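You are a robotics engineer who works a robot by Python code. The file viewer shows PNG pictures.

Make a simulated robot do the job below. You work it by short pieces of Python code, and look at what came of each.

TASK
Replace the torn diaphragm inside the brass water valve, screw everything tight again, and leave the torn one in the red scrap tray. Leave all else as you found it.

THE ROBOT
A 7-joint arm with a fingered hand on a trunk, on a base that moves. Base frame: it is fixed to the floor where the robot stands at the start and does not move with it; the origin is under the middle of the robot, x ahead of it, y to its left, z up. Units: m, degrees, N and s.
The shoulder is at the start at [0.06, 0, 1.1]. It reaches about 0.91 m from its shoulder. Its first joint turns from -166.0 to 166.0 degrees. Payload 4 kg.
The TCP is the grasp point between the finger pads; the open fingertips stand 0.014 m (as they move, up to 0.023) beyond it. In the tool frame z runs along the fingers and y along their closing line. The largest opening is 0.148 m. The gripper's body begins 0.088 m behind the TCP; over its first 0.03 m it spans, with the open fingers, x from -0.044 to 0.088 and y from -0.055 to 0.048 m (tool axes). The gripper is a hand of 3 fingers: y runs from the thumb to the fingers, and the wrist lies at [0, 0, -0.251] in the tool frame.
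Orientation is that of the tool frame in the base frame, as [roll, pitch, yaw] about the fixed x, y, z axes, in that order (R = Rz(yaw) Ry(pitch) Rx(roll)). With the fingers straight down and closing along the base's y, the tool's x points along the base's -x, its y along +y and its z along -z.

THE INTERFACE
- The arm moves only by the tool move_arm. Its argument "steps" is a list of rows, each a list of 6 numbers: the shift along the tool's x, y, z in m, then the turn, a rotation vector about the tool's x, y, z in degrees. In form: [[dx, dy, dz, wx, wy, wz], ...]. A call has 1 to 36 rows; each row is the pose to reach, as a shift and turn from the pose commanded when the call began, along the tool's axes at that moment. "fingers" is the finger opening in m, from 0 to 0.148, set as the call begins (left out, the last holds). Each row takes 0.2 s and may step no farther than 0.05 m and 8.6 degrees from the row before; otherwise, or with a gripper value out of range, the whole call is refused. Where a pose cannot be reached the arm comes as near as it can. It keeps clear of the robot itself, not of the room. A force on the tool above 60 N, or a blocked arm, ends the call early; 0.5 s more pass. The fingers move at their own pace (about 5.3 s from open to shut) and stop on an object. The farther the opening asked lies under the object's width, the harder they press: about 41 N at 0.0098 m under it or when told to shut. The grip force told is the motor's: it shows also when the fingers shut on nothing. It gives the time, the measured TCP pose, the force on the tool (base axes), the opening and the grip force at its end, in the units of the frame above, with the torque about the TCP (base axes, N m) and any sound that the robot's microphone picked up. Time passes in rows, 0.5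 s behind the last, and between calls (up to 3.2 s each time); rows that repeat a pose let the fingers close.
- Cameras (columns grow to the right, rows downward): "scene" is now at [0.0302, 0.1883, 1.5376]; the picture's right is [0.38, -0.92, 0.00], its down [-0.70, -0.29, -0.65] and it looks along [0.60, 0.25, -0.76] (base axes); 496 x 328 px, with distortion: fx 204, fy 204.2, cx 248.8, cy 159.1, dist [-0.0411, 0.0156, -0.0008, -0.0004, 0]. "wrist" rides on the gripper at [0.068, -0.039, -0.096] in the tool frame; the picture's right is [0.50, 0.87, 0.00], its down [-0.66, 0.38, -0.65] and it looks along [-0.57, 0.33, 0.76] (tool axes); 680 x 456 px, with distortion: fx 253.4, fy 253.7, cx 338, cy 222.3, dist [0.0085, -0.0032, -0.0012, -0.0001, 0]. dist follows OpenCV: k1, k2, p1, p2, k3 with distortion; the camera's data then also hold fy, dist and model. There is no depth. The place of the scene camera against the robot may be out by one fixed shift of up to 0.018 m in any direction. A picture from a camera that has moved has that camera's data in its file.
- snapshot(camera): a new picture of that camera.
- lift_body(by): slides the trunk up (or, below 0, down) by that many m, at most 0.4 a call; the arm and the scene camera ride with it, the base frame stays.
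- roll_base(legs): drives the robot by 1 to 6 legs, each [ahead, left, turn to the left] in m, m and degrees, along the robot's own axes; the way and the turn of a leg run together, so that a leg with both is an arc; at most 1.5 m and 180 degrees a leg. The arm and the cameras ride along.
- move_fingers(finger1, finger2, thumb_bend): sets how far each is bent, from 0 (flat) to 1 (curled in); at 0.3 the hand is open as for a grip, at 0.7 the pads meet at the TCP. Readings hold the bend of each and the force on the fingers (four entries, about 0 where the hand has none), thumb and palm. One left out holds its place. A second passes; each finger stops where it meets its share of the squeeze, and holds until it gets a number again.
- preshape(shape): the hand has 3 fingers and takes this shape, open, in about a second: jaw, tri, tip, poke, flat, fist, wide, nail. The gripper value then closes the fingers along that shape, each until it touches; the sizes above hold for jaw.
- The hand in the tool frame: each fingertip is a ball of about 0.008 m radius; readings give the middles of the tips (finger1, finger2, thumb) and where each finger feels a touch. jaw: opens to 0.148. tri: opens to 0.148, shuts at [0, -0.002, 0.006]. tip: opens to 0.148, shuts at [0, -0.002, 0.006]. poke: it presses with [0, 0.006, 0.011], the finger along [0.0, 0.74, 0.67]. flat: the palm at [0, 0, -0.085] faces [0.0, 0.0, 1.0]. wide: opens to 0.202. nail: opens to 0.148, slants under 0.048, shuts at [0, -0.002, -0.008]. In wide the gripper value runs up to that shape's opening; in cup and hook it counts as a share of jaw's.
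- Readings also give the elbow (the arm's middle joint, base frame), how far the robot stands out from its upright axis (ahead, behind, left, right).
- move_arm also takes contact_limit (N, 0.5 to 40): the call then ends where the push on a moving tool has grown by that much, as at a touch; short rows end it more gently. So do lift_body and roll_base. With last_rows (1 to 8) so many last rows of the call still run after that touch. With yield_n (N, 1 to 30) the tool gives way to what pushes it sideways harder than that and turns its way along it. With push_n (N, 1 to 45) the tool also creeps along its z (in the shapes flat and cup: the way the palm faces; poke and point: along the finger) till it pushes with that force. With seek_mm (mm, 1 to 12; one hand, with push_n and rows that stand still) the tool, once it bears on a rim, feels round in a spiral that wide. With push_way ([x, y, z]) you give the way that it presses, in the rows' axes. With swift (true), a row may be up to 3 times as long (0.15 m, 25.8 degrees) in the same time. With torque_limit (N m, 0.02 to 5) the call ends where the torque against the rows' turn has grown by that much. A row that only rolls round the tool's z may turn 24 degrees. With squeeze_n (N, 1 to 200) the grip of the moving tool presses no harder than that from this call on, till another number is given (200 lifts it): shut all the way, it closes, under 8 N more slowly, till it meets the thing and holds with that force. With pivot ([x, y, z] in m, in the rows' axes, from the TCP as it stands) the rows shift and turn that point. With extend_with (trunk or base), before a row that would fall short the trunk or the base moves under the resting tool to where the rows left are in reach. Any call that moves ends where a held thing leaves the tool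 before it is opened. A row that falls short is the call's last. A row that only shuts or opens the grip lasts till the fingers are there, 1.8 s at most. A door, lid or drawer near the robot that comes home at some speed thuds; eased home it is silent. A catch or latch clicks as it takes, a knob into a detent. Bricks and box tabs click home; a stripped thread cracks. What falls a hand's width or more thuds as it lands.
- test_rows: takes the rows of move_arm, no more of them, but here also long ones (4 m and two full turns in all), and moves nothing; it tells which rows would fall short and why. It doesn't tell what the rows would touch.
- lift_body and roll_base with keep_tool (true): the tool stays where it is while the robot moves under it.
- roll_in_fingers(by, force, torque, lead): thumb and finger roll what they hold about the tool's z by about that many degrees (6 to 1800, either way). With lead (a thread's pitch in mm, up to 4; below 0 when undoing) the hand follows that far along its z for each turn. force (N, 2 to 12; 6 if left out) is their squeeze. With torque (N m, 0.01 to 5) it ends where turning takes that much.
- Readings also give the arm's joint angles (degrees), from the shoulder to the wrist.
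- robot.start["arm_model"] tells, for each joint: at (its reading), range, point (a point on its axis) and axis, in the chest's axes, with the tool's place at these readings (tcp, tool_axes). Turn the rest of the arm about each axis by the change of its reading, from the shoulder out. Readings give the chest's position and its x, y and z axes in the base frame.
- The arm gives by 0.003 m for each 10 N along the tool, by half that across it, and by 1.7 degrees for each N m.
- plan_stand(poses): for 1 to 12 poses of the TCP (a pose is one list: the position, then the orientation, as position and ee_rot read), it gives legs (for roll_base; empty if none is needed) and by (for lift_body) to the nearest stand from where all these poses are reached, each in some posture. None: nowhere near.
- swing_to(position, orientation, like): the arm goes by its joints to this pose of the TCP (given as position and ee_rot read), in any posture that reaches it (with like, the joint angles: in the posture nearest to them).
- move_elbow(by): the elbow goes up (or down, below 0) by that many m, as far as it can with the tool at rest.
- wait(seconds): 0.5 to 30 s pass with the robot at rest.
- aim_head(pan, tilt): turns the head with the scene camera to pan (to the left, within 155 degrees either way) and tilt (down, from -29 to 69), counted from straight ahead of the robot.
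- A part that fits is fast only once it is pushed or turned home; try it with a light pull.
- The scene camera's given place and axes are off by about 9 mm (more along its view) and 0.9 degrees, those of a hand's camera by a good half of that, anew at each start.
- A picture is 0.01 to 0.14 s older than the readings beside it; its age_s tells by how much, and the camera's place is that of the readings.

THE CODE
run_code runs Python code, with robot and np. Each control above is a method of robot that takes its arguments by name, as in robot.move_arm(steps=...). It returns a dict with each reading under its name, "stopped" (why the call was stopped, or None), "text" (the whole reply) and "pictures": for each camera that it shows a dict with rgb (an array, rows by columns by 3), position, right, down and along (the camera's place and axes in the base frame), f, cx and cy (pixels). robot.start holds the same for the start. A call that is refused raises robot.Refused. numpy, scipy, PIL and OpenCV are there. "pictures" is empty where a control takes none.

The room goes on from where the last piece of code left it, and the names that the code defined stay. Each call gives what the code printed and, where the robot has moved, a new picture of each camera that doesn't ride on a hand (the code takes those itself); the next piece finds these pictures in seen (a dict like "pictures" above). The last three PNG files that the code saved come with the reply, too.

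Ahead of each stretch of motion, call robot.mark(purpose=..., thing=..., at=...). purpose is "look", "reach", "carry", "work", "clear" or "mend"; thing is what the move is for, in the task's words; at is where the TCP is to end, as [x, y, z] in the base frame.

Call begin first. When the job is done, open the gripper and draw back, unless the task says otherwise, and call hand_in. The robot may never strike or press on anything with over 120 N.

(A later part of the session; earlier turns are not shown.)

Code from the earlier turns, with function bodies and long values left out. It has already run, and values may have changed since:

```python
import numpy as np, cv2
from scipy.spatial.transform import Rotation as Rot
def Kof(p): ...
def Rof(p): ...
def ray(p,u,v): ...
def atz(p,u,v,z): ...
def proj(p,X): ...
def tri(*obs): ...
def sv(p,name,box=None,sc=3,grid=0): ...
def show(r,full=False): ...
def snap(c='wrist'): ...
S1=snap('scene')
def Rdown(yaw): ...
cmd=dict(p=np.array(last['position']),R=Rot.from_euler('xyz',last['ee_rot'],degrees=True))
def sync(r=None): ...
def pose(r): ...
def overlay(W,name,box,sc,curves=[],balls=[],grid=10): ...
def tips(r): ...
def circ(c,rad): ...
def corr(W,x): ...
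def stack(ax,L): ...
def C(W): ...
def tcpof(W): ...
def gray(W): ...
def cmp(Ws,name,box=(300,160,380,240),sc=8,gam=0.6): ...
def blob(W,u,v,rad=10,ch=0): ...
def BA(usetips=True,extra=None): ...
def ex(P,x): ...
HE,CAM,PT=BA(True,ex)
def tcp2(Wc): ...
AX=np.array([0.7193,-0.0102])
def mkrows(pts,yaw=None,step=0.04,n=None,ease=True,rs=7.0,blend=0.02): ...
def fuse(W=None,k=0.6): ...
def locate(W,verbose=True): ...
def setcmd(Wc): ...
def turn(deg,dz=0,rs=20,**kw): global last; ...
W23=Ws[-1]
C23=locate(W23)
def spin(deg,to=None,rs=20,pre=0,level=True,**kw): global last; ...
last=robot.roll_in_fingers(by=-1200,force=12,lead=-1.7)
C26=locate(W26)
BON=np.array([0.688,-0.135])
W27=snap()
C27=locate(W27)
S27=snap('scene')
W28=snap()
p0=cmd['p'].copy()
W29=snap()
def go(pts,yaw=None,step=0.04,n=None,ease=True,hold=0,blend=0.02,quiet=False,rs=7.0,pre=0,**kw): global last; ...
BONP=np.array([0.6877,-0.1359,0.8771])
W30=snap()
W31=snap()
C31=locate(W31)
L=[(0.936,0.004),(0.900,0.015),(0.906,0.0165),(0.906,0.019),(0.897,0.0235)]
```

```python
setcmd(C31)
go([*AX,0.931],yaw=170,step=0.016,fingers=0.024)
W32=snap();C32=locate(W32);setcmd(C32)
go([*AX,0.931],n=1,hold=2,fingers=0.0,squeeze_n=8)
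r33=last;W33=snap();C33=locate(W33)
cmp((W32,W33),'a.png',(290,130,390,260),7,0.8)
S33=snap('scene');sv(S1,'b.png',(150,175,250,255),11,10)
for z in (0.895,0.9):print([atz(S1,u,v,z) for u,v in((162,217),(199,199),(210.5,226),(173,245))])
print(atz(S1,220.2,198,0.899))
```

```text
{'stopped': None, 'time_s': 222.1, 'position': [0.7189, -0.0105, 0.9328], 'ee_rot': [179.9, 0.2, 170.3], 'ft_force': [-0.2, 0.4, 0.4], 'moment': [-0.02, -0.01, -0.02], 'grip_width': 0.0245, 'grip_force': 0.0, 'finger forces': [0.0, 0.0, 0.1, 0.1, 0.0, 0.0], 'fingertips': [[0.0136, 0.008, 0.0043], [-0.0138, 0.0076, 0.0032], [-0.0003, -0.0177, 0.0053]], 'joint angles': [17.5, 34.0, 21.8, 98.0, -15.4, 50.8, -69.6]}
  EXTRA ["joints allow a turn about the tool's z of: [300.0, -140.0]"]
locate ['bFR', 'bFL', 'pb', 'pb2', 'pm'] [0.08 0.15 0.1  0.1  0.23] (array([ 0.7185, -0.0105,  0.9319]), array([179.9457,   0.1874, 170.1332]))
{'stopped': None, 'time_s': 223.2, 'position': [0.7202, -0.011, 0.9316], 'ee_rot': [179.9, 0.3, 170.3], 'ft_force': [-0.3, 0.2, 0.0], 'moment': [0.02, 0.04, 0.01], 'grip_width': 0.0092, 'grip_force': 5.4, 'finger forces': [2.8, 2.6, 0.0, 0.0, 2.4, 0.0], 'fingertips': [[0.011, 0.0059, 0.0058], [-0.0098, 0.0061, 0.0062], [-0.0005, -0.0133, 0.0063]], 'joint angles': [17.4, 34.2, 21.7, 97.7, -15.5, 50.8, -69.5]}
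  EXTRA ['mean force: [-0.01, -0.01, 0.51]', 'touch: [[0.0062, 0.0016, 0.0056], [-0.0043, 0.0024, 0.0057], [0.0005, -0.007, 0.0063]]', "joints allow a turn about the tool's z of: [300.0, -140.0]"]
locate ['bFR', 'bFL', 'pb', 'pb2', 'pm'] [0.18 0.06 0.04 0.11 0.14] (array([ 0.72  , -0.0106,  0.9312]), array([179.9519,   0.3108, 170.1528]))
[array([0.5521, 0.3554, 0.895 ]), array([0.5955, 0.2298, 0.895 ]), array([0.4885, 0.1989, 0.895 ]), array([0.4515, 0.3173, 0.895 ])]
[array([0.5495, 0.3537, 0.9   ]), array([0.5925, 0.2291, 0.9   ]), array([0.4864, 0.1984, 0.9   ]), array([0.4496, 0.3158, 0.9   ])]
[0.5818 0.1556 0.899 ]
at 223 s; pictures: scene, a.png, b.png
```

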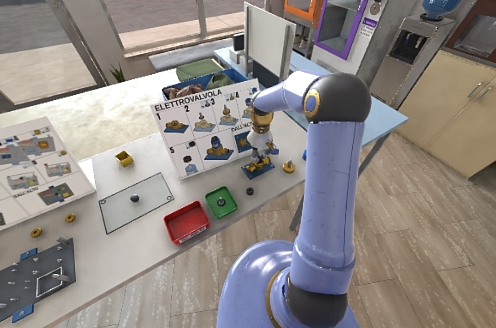

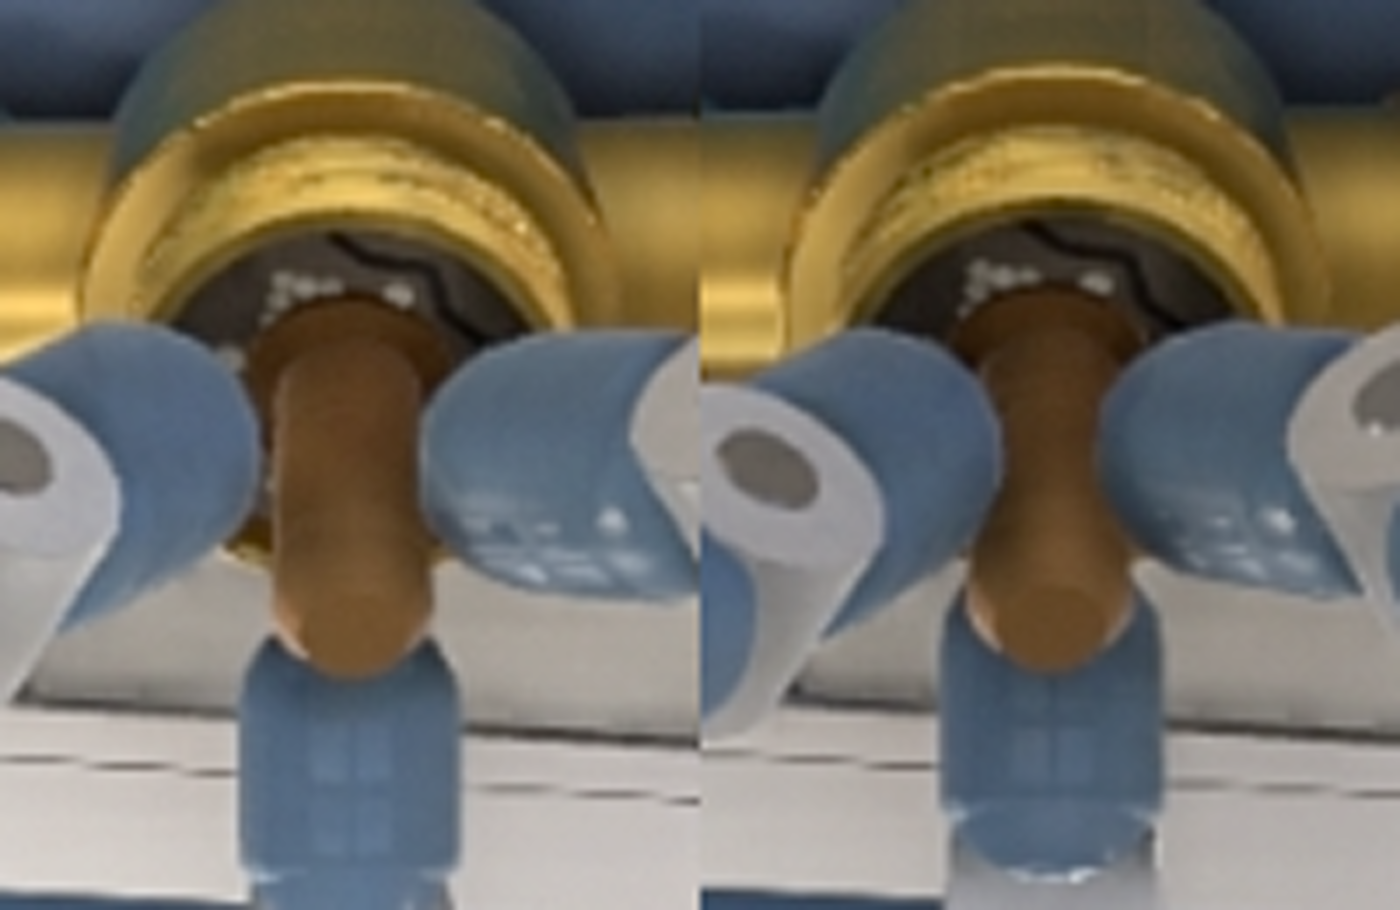

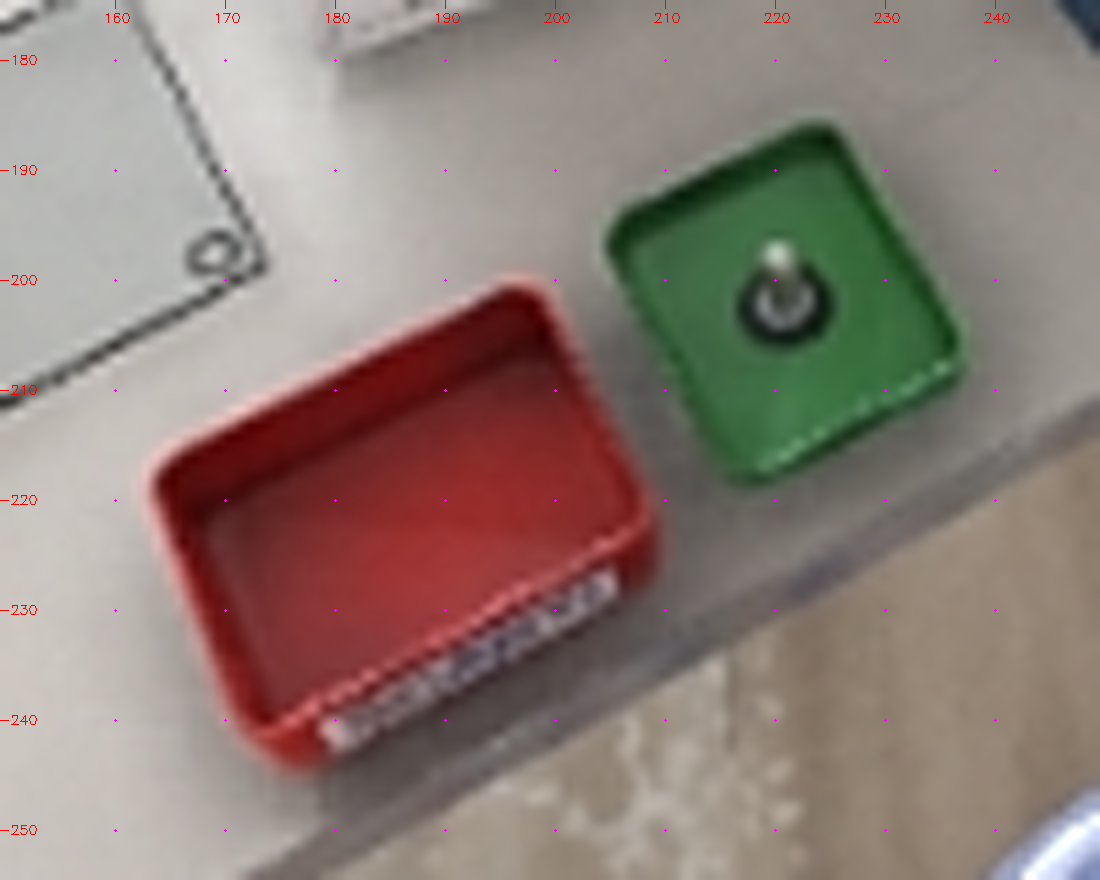

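```python
RED=np.array([0.525,0.279])
robot.mark(purpose='carry',thing='torn diaphragm',at=[*RED,0.894])
setcmd(C33)
go([*AX,0.949],yaw=170,step=0.004,ease=False,contact_limit=6)
W34=snap();C34=locate(W34);cmp((W33,W34),'a.png',(290,110,390,260),7,0.8)
if not last['stopped'] and min(np.array(last['finger forces'])[[0,1,4]])>1.5 and last['grip_width']>0.005:
    setcmd(C34)
    go([[*AX,0.972],[*RED,0.972],[*RED,0.935]],yaw=180,blend=[0.012,0.02],step=0.045)
    W35=snap();fuse(W35);sv(W35,'b.png',sc=2,grid=20)
```

```text
{'stopped': None, 'time_s': 224.6, 'position': [0.7214, -0.009, 0.9486], 'ee_rot': [179.9, -0.3, 169.6], 'ft_force': [0.5, -0.5, -0.4], 'moment': [-0.02, 0.01, -0.04], 'grip_width': 0.0094, 'grip_force': 6.0, 'finger forces': [5.7, 4.0, 0.0, 0.1, 5.5, 0.0], 'fingertips': [[0.01, 0.0056, 0.0063], [-0.0096, 0.0046, 0.0053], [-0.0005, -0.0133, 0.0063]], 'joint angles': [17.6, 32.9, 22.2, 96.3, -14.5, 53.8, -69.7]}
  EXTRA ['touch: [[0.0056, 0.0019, 0.0056], [-0.0035, 0.0015, 0.0066], [0.0003, -0.0065, 0.006]]', "joints allow a turn about the tool's z of: [300.0, -140.0]"]
locate ['bFR', 'bFL', 'pb', 'pb2', 'pm'] [0.2  0.13 0.03 0.03 0.22] (array([ 0.7204, -0.0097,  0.949 ]), array([179.9823,  -0.2262, 169.6128]))
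{'stopped': None, 'time_s': 227.9, 'position': [0.5244, 0.2751, 0.9339], 'ee_rot': [-180.0, 0.2, -180.0], 'ft_force': [-0.6, 0.4, 0.3], 'moment': [-0.01, 0.0, -0.01], 'grip_width': 0.0088, 'grip_force': 5.3, 'finger forces': [5.7, 3.7, 0.0, 0.1, 5.7, 0.0], 'fingertips': [[0.0109, 0.0063, 0.0058], [-0.0087, 0.006, 0.0051], [0.0004, -0.0125, 0.0054]], 'joint angles': [-17.0, 24.0, 31.9, 116.8, -18.2, 43.9, -30.1]}
  EXTRA ['touch: [[0.0058, 0.002, 0.0068], [-0.0041, 0.0032, 0.0055], [-0.0002, -0.0072, 0.0057]]', "joints allow a turn about the tool's z of: [270.0, -180.0]"]
cmd [0.5248 0.2772 0.9343] [-179.9805    0.0998  179.9853]
at 228 s; pictures: scene, a.png, b.png
```

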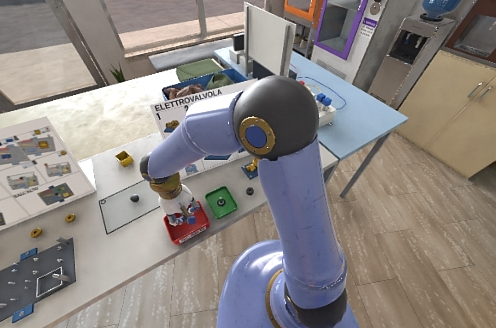

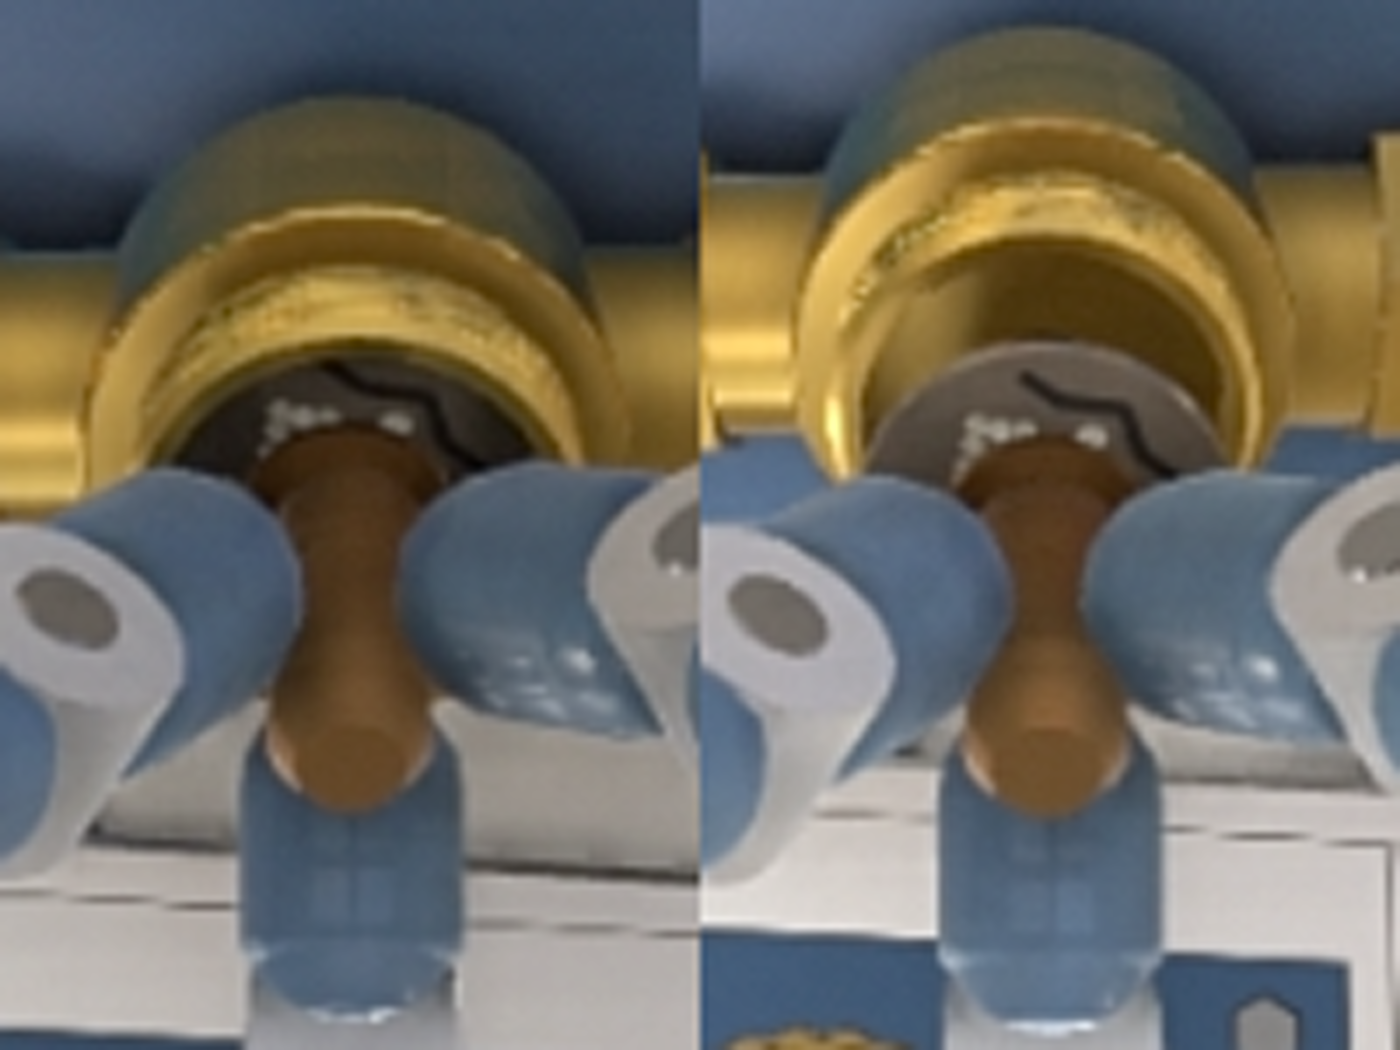

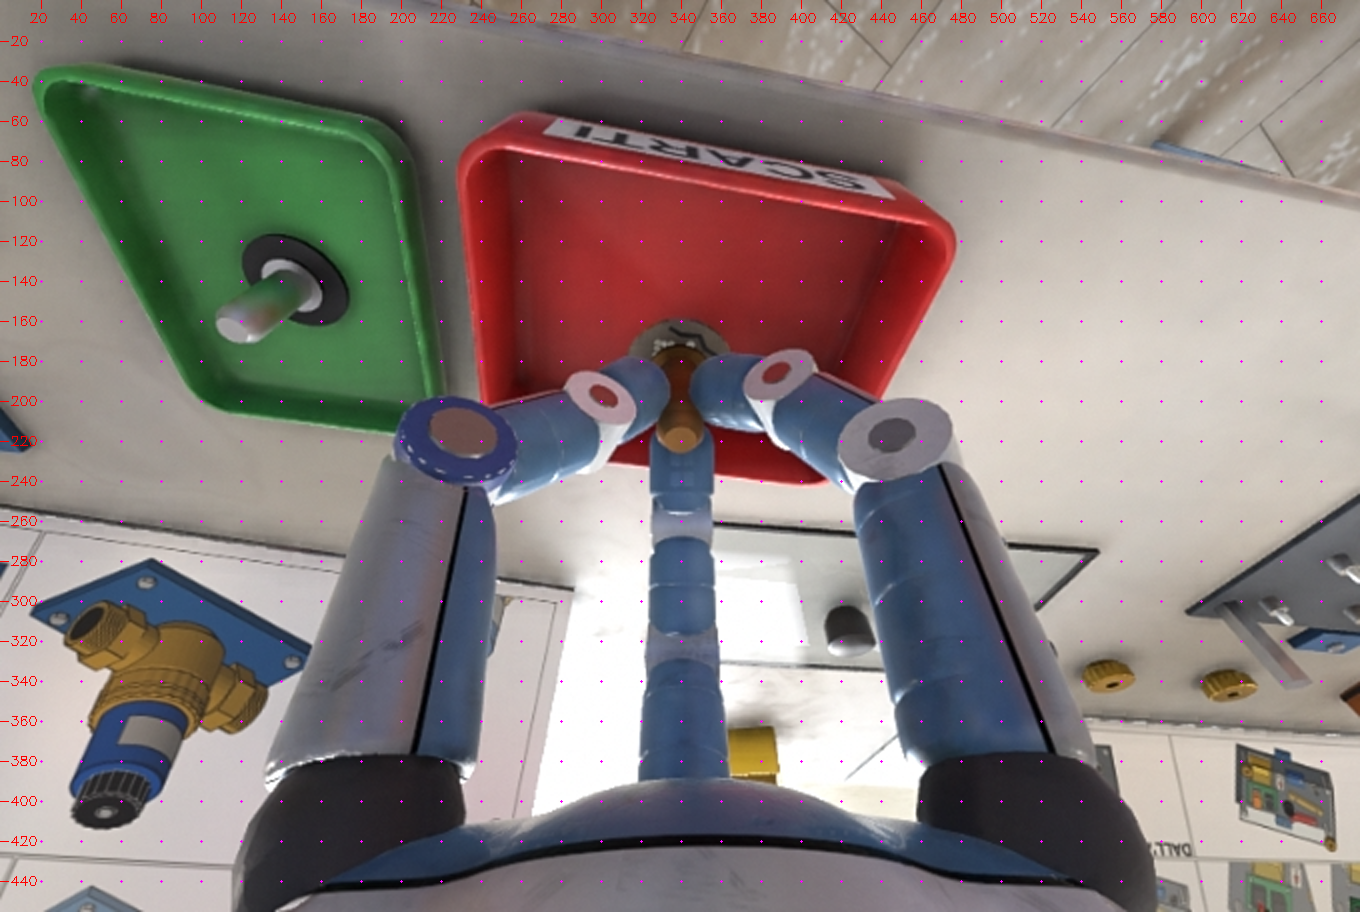

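```python
def down(xy,zs,zend,fast=0.005,slow=0.0012,yaw=None,**kw):
    """straight down: brisk to zs, then slow to zend"""
    global last
    p0=cmd['p'].copy();R0=cmd['R'];n1=max(1,int(np.ceil((p0[2]-zs)/fast)));n2=max(1,int(np.ceil((zs-zend)/slow)))
    Z=np.r_[np.linspace(p0[2],zs,n1+1)[1:],np.linspace(zs,zend,n2+1)[1:]]
    a=np.minimum(1,np.arange(1,len(Z)+1)/min(n1,2))
    rv=np.zeros(3) if yaw is None else (R0.inv()*Rdown(yaw)).as_rotvec(degrees=True)
    X=np.c_[p0[:2]+a[:,None]*(np.array(xy)-p0[:2]),Z]
    last=robot.move_arm(steps=np.hstack([R0.inv().apply(X-p0),a[:,None]*rv]).tolist(),**kw)
    cmd['p']=X[-1].copy();cmd['R']=R0*Rot.from_rotvec(rv,degrees=True)
    if last['stopped']:cmd['p'][2]=last['position'][2]
    show(last);return last
down(cmd['p'][:2],0.900,0.890,contact_limit=2.5)
r36=last;W36=snap();print(tcpof(W36))
cmp((W35,W36),'a.png',(290,130,390,250),6,0.8)
sv(W35,'b.png',(95,105,185,185),12,10);sv(W23,'c.png',(570,190,670,265),12,10)
```

```text
{'stopped': "stopped in row 15: the force on the tool changed by as much as was asked; the commanded pose now lies on the row's line, as far along as the tool got", 'time_s': 231.4, 'position': [0.5246, 0.278, 0.8932], 'ee_rot': [-180.0, 0.2, -180.0], 'ft_force': [0.6, -0.3, 0.8], 'moment': [-0.01, 0.03, -0.01], 'grip_width': 0.0093, 'grip_force': 6.7, 'finger forces': [6.9, 4.9, 0.1, 0.0, 7.5, 0.0], 'fingertips': [[0.0102, 0.0072, 0.006], [-0.0097, 0.0063, 0.0051], [0.0003, -0.0116, 0.0049]], 'joint angles': [-20.0, 28.9, 28.8, 118.1, -22.4, 38.0, -26.4]}
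  EXTRA ['touch: [[0.0055, 0.0021, 0.0064], [-0.0039, 0.0029, 0.0043], [0.0, -0.0062, 0.005]]', "joints allow a turn about the tool's z of: [270.0, -180.0]", "stopped in row 15: the force on the tool changed by as much as was asked; the commanded pose now lies on the row's line, as far along as the tool got"]
(array([0.5238, 0.2792, 0.8925]), array([-179.8411,    0.1481,  179.9109]))
at 231 s; pictures: scene, a.png, b.png, c.png
```

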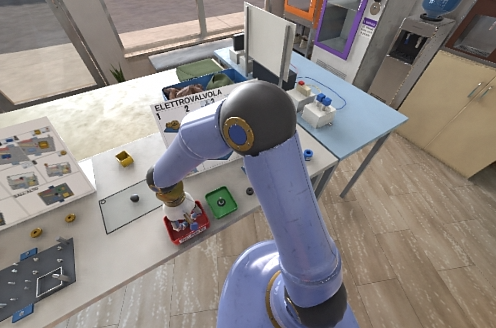

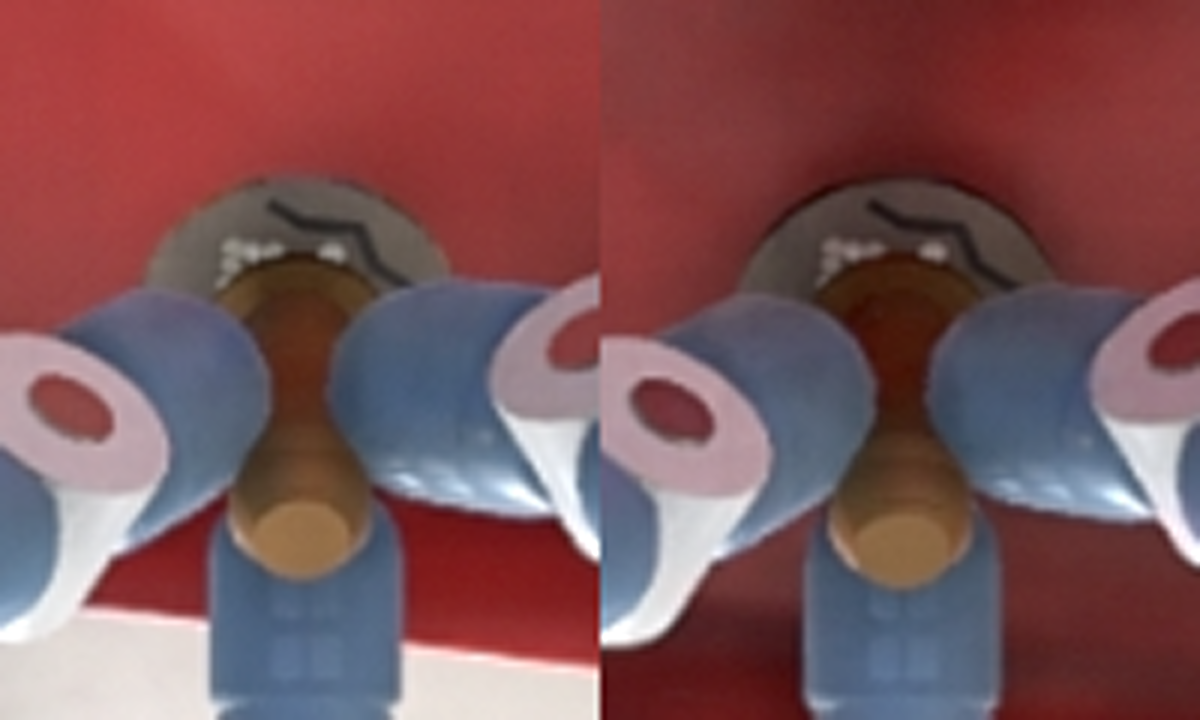

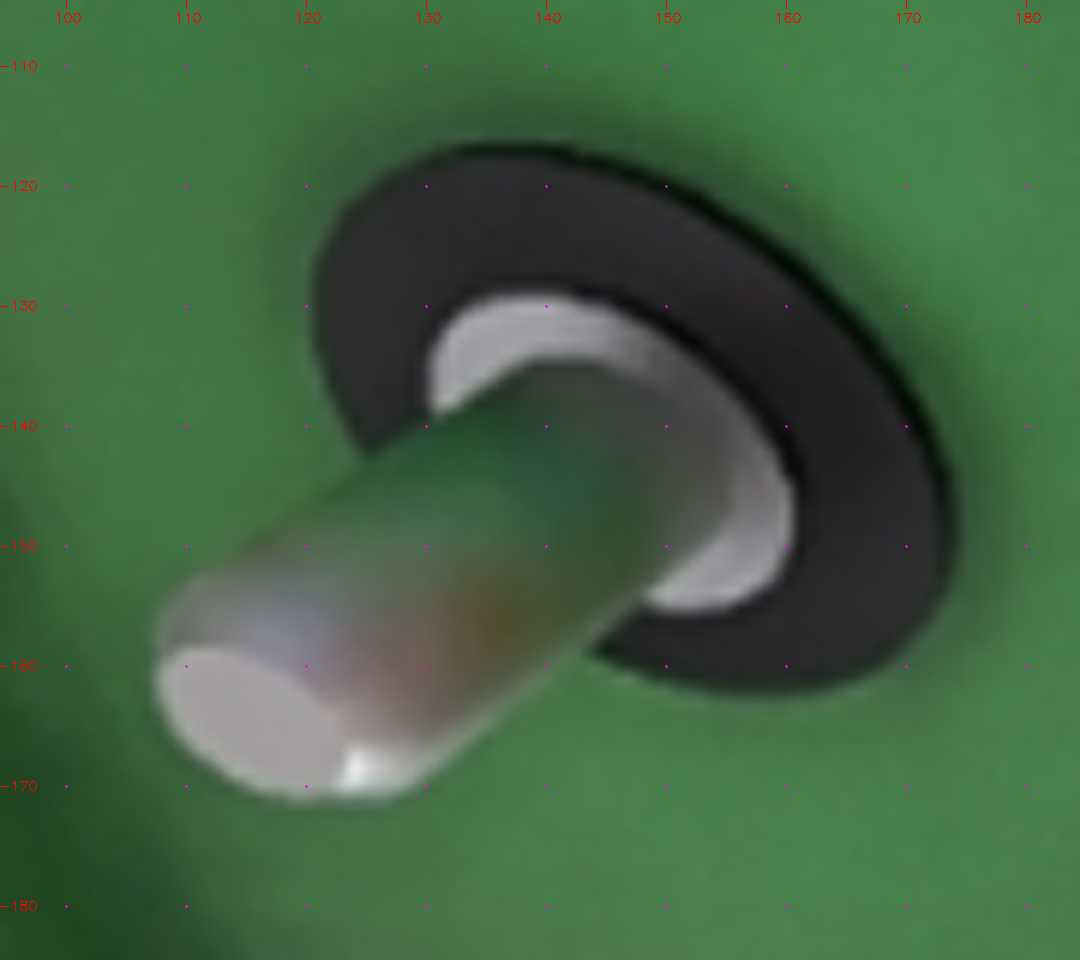

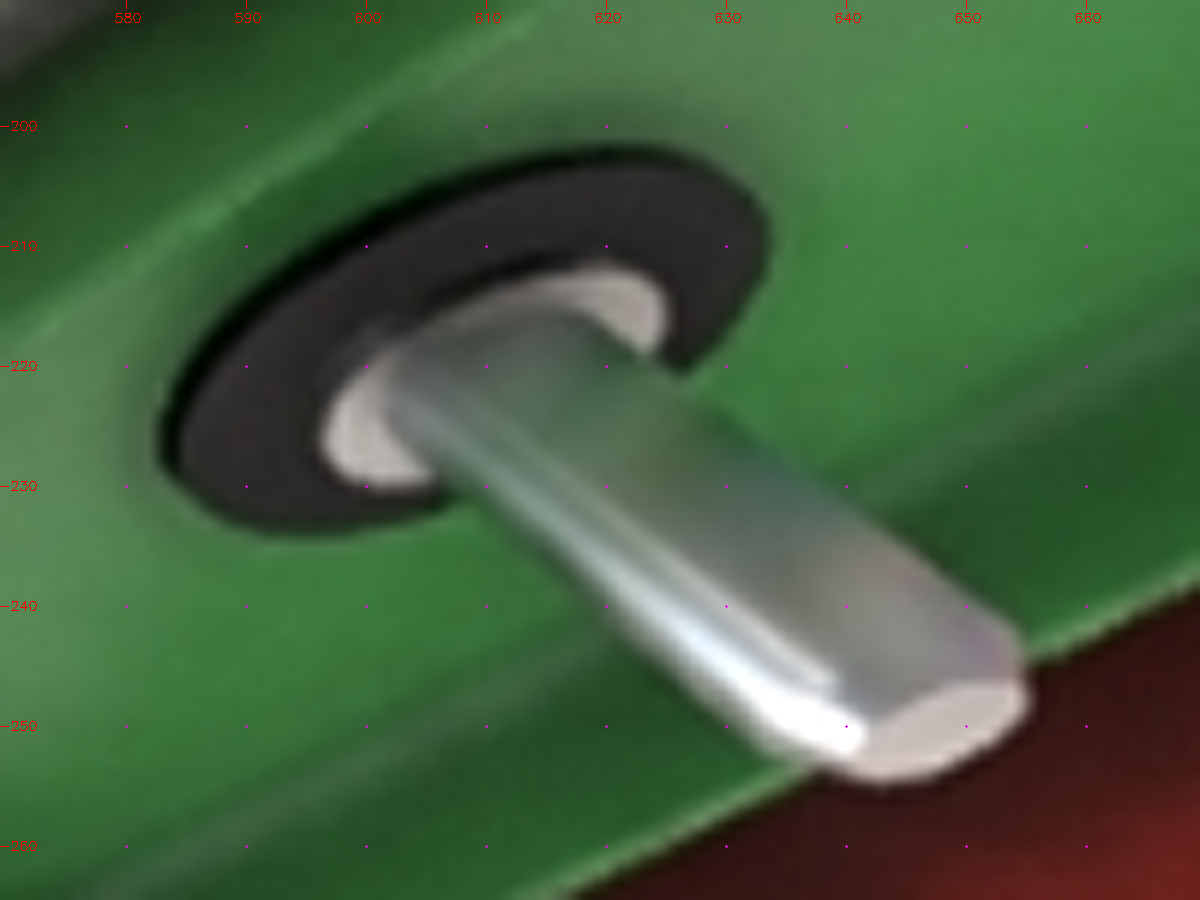

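```python
X,e=tri((C(W35),115.8,164.7),(C23,647.3,250.5),(CAM['W2'],617.7,69.3));print(X,e)
NEW=X
cmd['p']=np.array([0.5243,0.2783,0.8928]);cmd['R']=Rot.from_euler('xyz',[-179.92,0.15,179.95],degrees=True)
robot.mark(purpose='clear',thing='torn diaphragm',at=[0.5243,0.2783,0.915])
go([0.5243,0.2783,0.915],pre=3,n=2,ease=False,fingers=0.028)
W37=snap()
robot.mark(purpose='reach',thing='new diaphragm',at=[NEW[0],NEW[1],0.893])
go([[0.5243,0.2783,0.945],[NEW[0],NEW[1],0.945],[NEW[0],NEW[1],0.922]],yaw=170,blend=[0.015,0.012])
W38=snap();fuse(W38,0.8)
overlay(C(W38),'a.png',(280,100,400,240),8,stack(NEW,[(NEW[2],0.004),(NEW[2]-0.033,0.015)]));sv(W37,'b.png',sc=1)
```

```text
[0.5829 0.1599 0.8984] [array([-0.3, -0.3]), array([-0.5, -0.3]), array([0.5, 0.1])]
{'stopped': None, 'time_s': 233.6, 'position': [0.5241, 0.2788, 0.9147], 'ee_rot': [179.9, 0.3, -180.0], 'ft_force': [0.3, 0.0, 0.6], 'moment': [0.0, 0.02, -0.01], 'grip_width': 0.0279, 'grip_force': 0.0, 'finger forces': [0.0, 0.0, 0.0, 0.0, 0.0, 0.0], 'fingertips': [[0.0192, 0.0108, 0.0061], [-0.0192, 0.0115, 0.006], [0.0003, -0.0225, 0.0064]], 'joint angles': [-18.4, 26.1, 30.5, 117.7, -20.1, 41.0, -28.3]}
  EXTRA ["joints allow a turn about the tool's z of: [270.0, -180.0]"]
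{'stopped': None, 'time_s': 235.5, 'position': [0.5847, 0.1591, 0.9207], 'ee_rot': [179.9, -0.1, 170.4], 'ft_force': [0.2, 0.2, -1.1], 'moment': [0.02, 0.05, -0.03], 'grip_width': 0.0277, 'grip_force': 0.1, 'finger forces': [0.0, 0.0, 0.0, 0.0, 0.1, 0.0], 'fingertips': [[0.0192, 0.0108, 0.0061], [-0.0192, 0.0115, 0.006], [0.0003, -0.0225, 0.0064]], 'joint angles': [-1.6, 22.3, 26.7, 121.0, -15.2, 40.0, -41.9]}
  EXTRA ["joints allow a turn about the tool's z of: [280.0, -170.0]"]
cmd [0.5835 0.1596 0.9212] [179.9276  -0.0762 170.264 ]
at 235 s; pictures: scene, a.png, b.png
```

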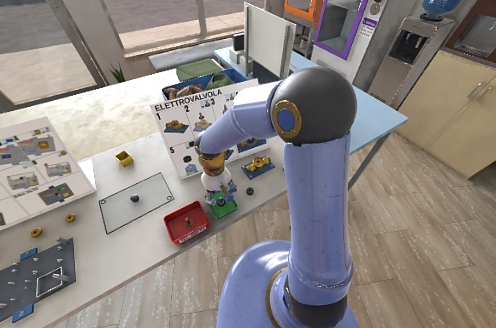

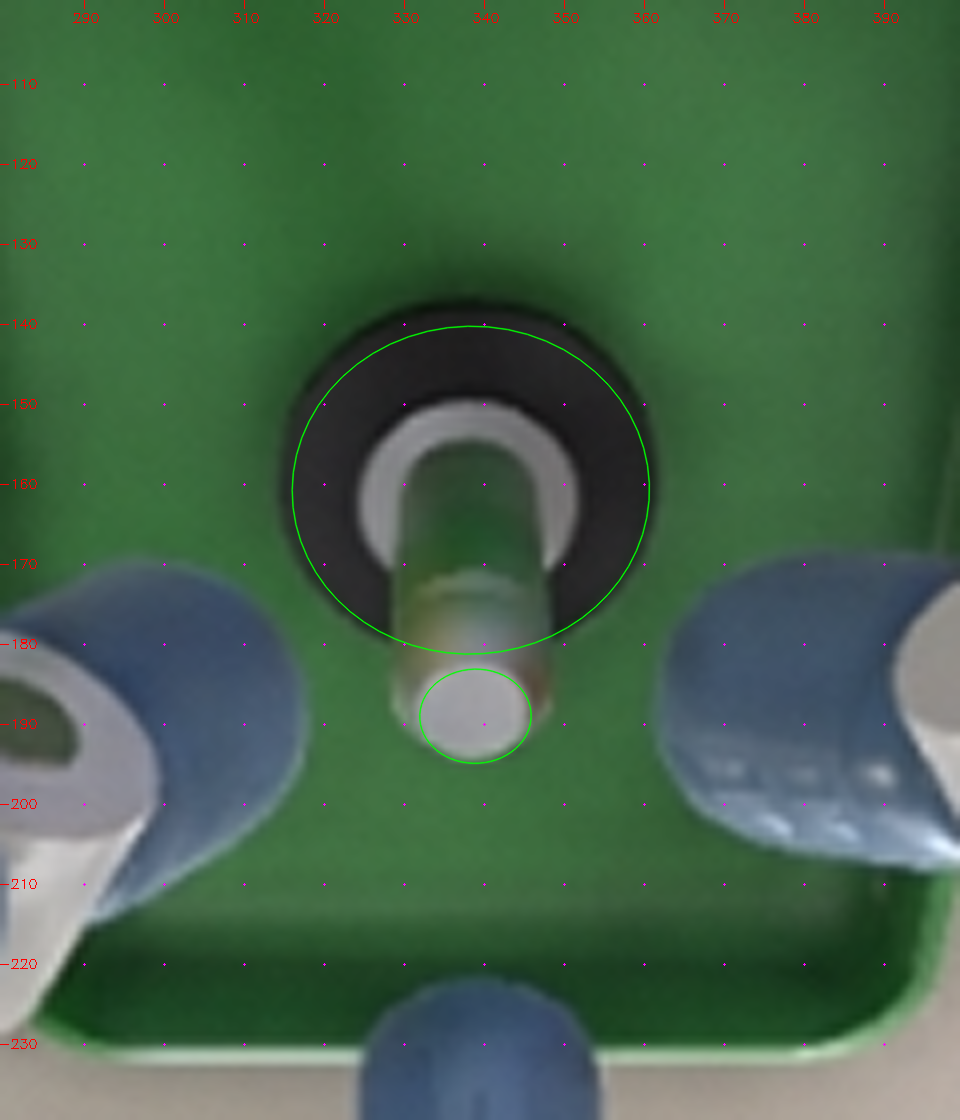

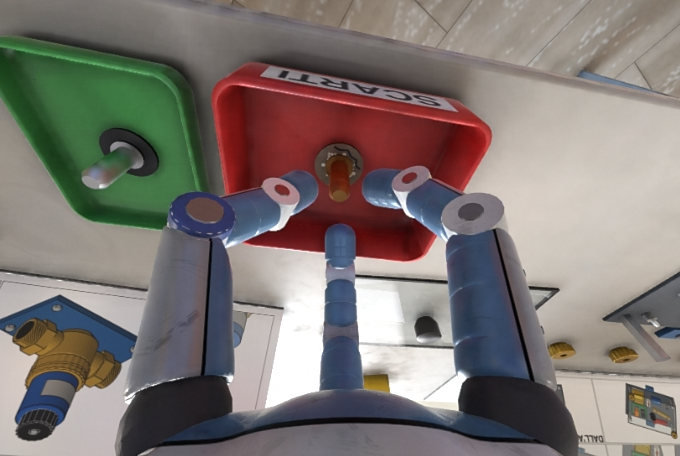

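```python
setcmd(C(W38))
go([NEW[0],NEW[1],0.8935],yaw=170.2,step=0.016)
W39=snap()
t=atz(C(W39),*(blob(W39,339.7,219.5,12) or (339.7,219.5)),NEW[2]);print('plunger vs tcp',t-tcp2(C(W39))[0])
go(cmd['p'],n=1,hold=4,fingers=0.0,squeeze_n=8)
r40=last;W40=snap()
cmp((W39,W40),'a.png',(290,130,390,260),7,0.8)
```

```text
{'stopped': None, 'time_s': 236.4, 'position': [0.5841, 0.1595, 0.8951], 'ee_rot': [180.0, -0.1, 170.4], 'ft_force': [0.0, -1.2, 0.3], 'moment': [0.0, -0.01, 0.01], 'grip_width': 0.0277, 'grip_force': 0.0, 'finger forces': [0.0, 0.0, 0.0, 0.1, 0.0, 0.0], 'fingertips': [[0.0192, 0.0108, 0.0061], [-0.0192, 0.0115, 0.006], [0.0003, -0.0225, 0.0064]], 'joint angles': [-3.3, 25.8, 24.8, 121.8, -18.0, 35.9, -39.6]}
  EXTRA ["joints allow a turn about the tool's z of: [280.0, -170.0]"]
plunger vs tcp [0.0008 0.0003 0.0035]
{'stopped': None, 'time_s': 238.6, 'position': [0.5841, 0.1593, 0.8953], 'ee_rot': [179.9, -0.1, 170.4], 'ft_force': [-0.3, -0.3, 0.7], 'moment': [0.01, -0.01, 0.01], 'grip_width': 0.0078, 'grip_force': 5.9, 'finger forces': [5.5, 4.9, 0.0, 0.0, 5.3, 0.0], 'fingertips': [[0.0107, 0.0071, 0.006], [-0.0093, 0.0054, 0.0064], [0.0005, -0.0126, 0.0069]], 'joint angles': [-3.3, 25.7, 24.8, 121.9, -17.9, 35.9, -39.7]}
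  EXTRA ['mean force: [0.14, 0.03, 0.18]', 'touch: [[0.0065, 0.0036, 0.0061], [-0.0035, 0.0027, 0.0065], [0.0014, -0.0062, 0.006]]', "joints allow a turn about the tool's z of: [280.0, -170.0]"]
at 239 s; pictures: scene, a.png
```

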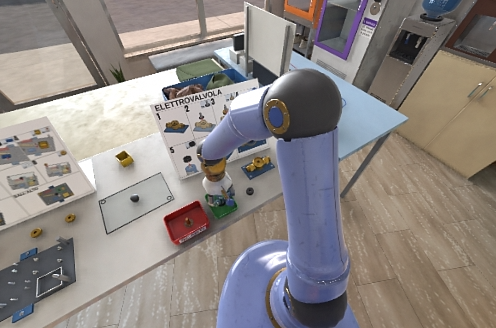

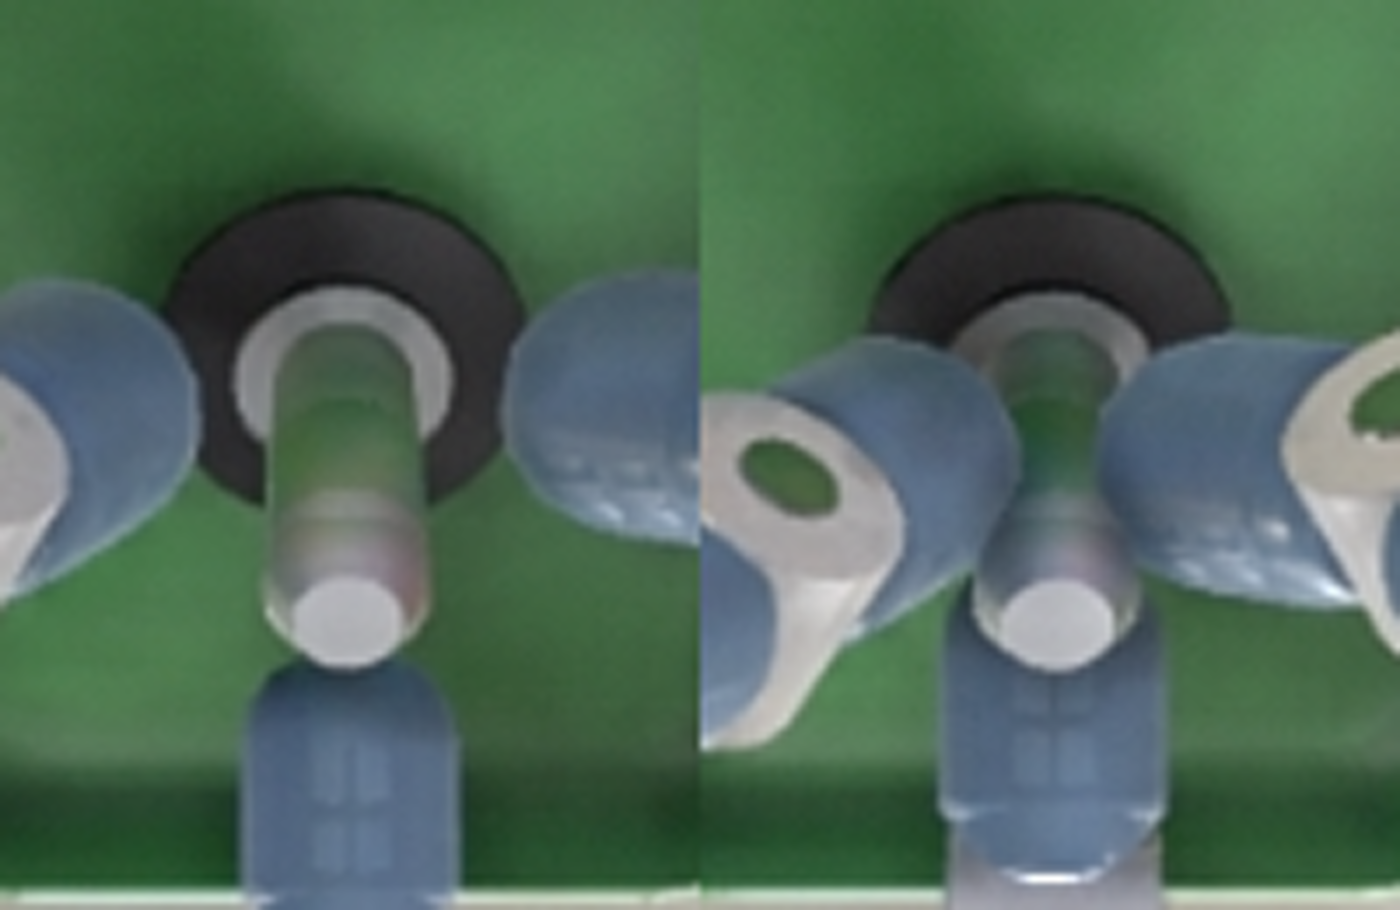

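```python
robot.mark(purpose='carry',thing='new diaphragm',at=[*AX,0.9315])
fuse(W40,0.8);p0=cmd['p'].copy()
go([[p0[0],p0[1],0.972],[*AX,0.972],[*AX,0.946]],yaw=170,blend=[0.035,0.013],step=0.04)
W41=snap();C41=locate(W41)
cmp((W34,W41),'a.png',(290,110,390,250),7,0.8)
```

```text
cmd [0.5834 0.1593 0.8948] [179.9569  -0.0737 170.3023]
{'stopped': None, 'time_s': 241.4, 'position': [0.7194, -0.0105, 0.9472], 'ee_rot': [-179.9, 0.3, 170.0], 'ft_force': [0.4, 0.9, 0.4], 'moment': [-0.01, 0.0, -0.02], 'grip_width': 0.008, 'grip_force': 5.8, 'finger forces': [6.0, 4.7, 0.0, 0.0, 5.9, 0.0], 'fingertips': [[0.0115, 0.0058, 0.0059], [-0.0092, 0.0051, 0.0061], [0.0005, -0.0126, 0.0069]], 'joint angles': [17.0, 32.5, 21.2, 97.1, -14.2, 52.9, -70.3]}
  EXTRA ['touch: [[0.0056, 0.0019, 0.0063], [-0.0042, 0.0019, 0.0061], [0.0015, -0.0068, 0.0056]]', "joints allow a turn about the tool's z of: [300.0, -140.0]"]
locate ['bFR', 'bFL', 'pb', 'pb2', 'pm'] [0.05 0.14 0.07 0.16 0.16] (array([ 0.7191, -0.0105,  0.947 ]), array([-179.95  ,    0.1284,  169.9352]))
at 241 s; pictures: scene, a.png
```

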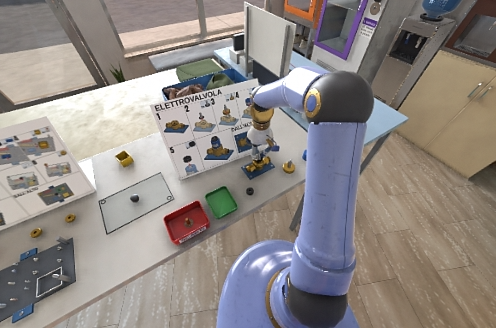

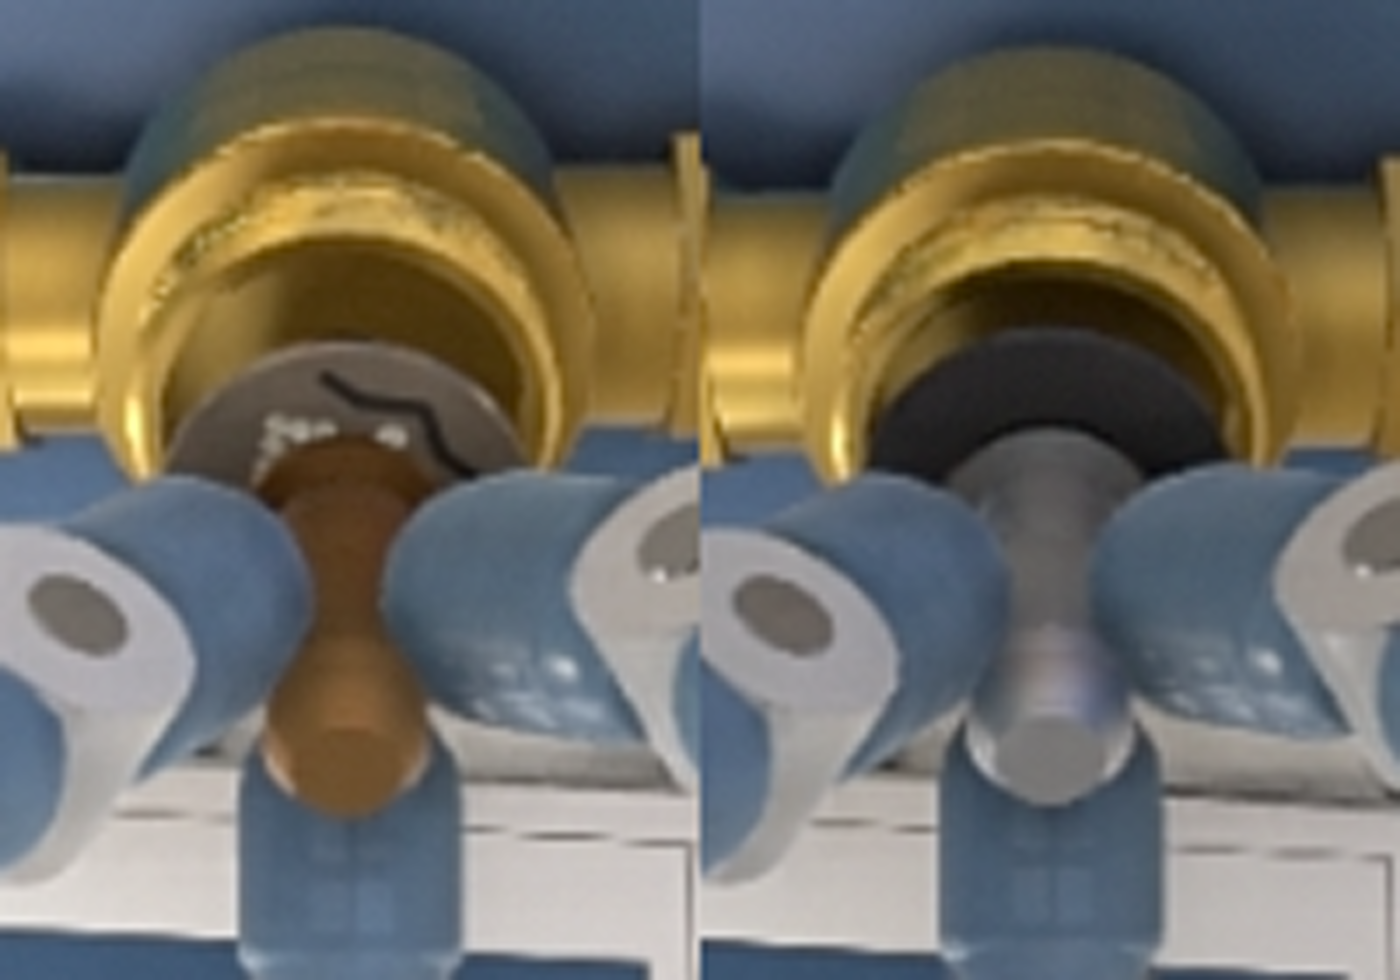

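```python
setcmd(C41)
down(AX+[0.0003,0.0001],0.942,0.928,fast=0.0025,slow=0.001,contact_limit=3)
r42=last;W42=snap();C42=locate(W42)
cmp((W33,W42),'a.png',(290,110,390,250),7,0.8)
```

```text
{'stopped': "stopped in row 16: the force on the tool changed by as much as was asked; the commanded pose now lies on the row's line, as far along as the tool got", 'time_s': 245.2, 'position': [0.7199, -0.0105, 0.9319], 'ee_rot': [-179.9, 0.4, 170.0], 'ft_force': [-1.4, -1.0, 1.2], 'moment': [-0.01, 0.02, 0.04], 'grip_width': 0.0081, 'grip_force': 7.4, 'finger forces': [7.5, 5.7, 0.1, 0.0, 7.9, 0.0], 'fingertips': [[0.0115, 0.0058, 0.0059], [-0.0092, 0.0051, 0.0061], [0.0005, -0.0126, 0.0069]], 'joint angles': [16.6, 34.0, 20.7, 97.8, -14.8, 50.7, -69.7]}
  EXTRA ['touch: [[0.0053, 0.0019, 0.0062], [-0.0044, 0.0018, 0.0057], [0.0007, -0.0075, 0.0058]]', "joints allow a turn about the tool's z of: [300.0, -140.0]", "stopped in row 16: the force on the tool changed by as much as was asked; the commanded pose now lies on the row's line, as far along as the tool got"]
locate ['bFR', 'bFL', 'pb', 'pb2', 'pm'] [0.06 0.19 0.16 0.2  0.12] (array([ 0.7192, -0.0099,  0.9312]), array([-179.8792,    0.2394,  169.867 ]))
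at 245 s; pictures: scene, a.png
```

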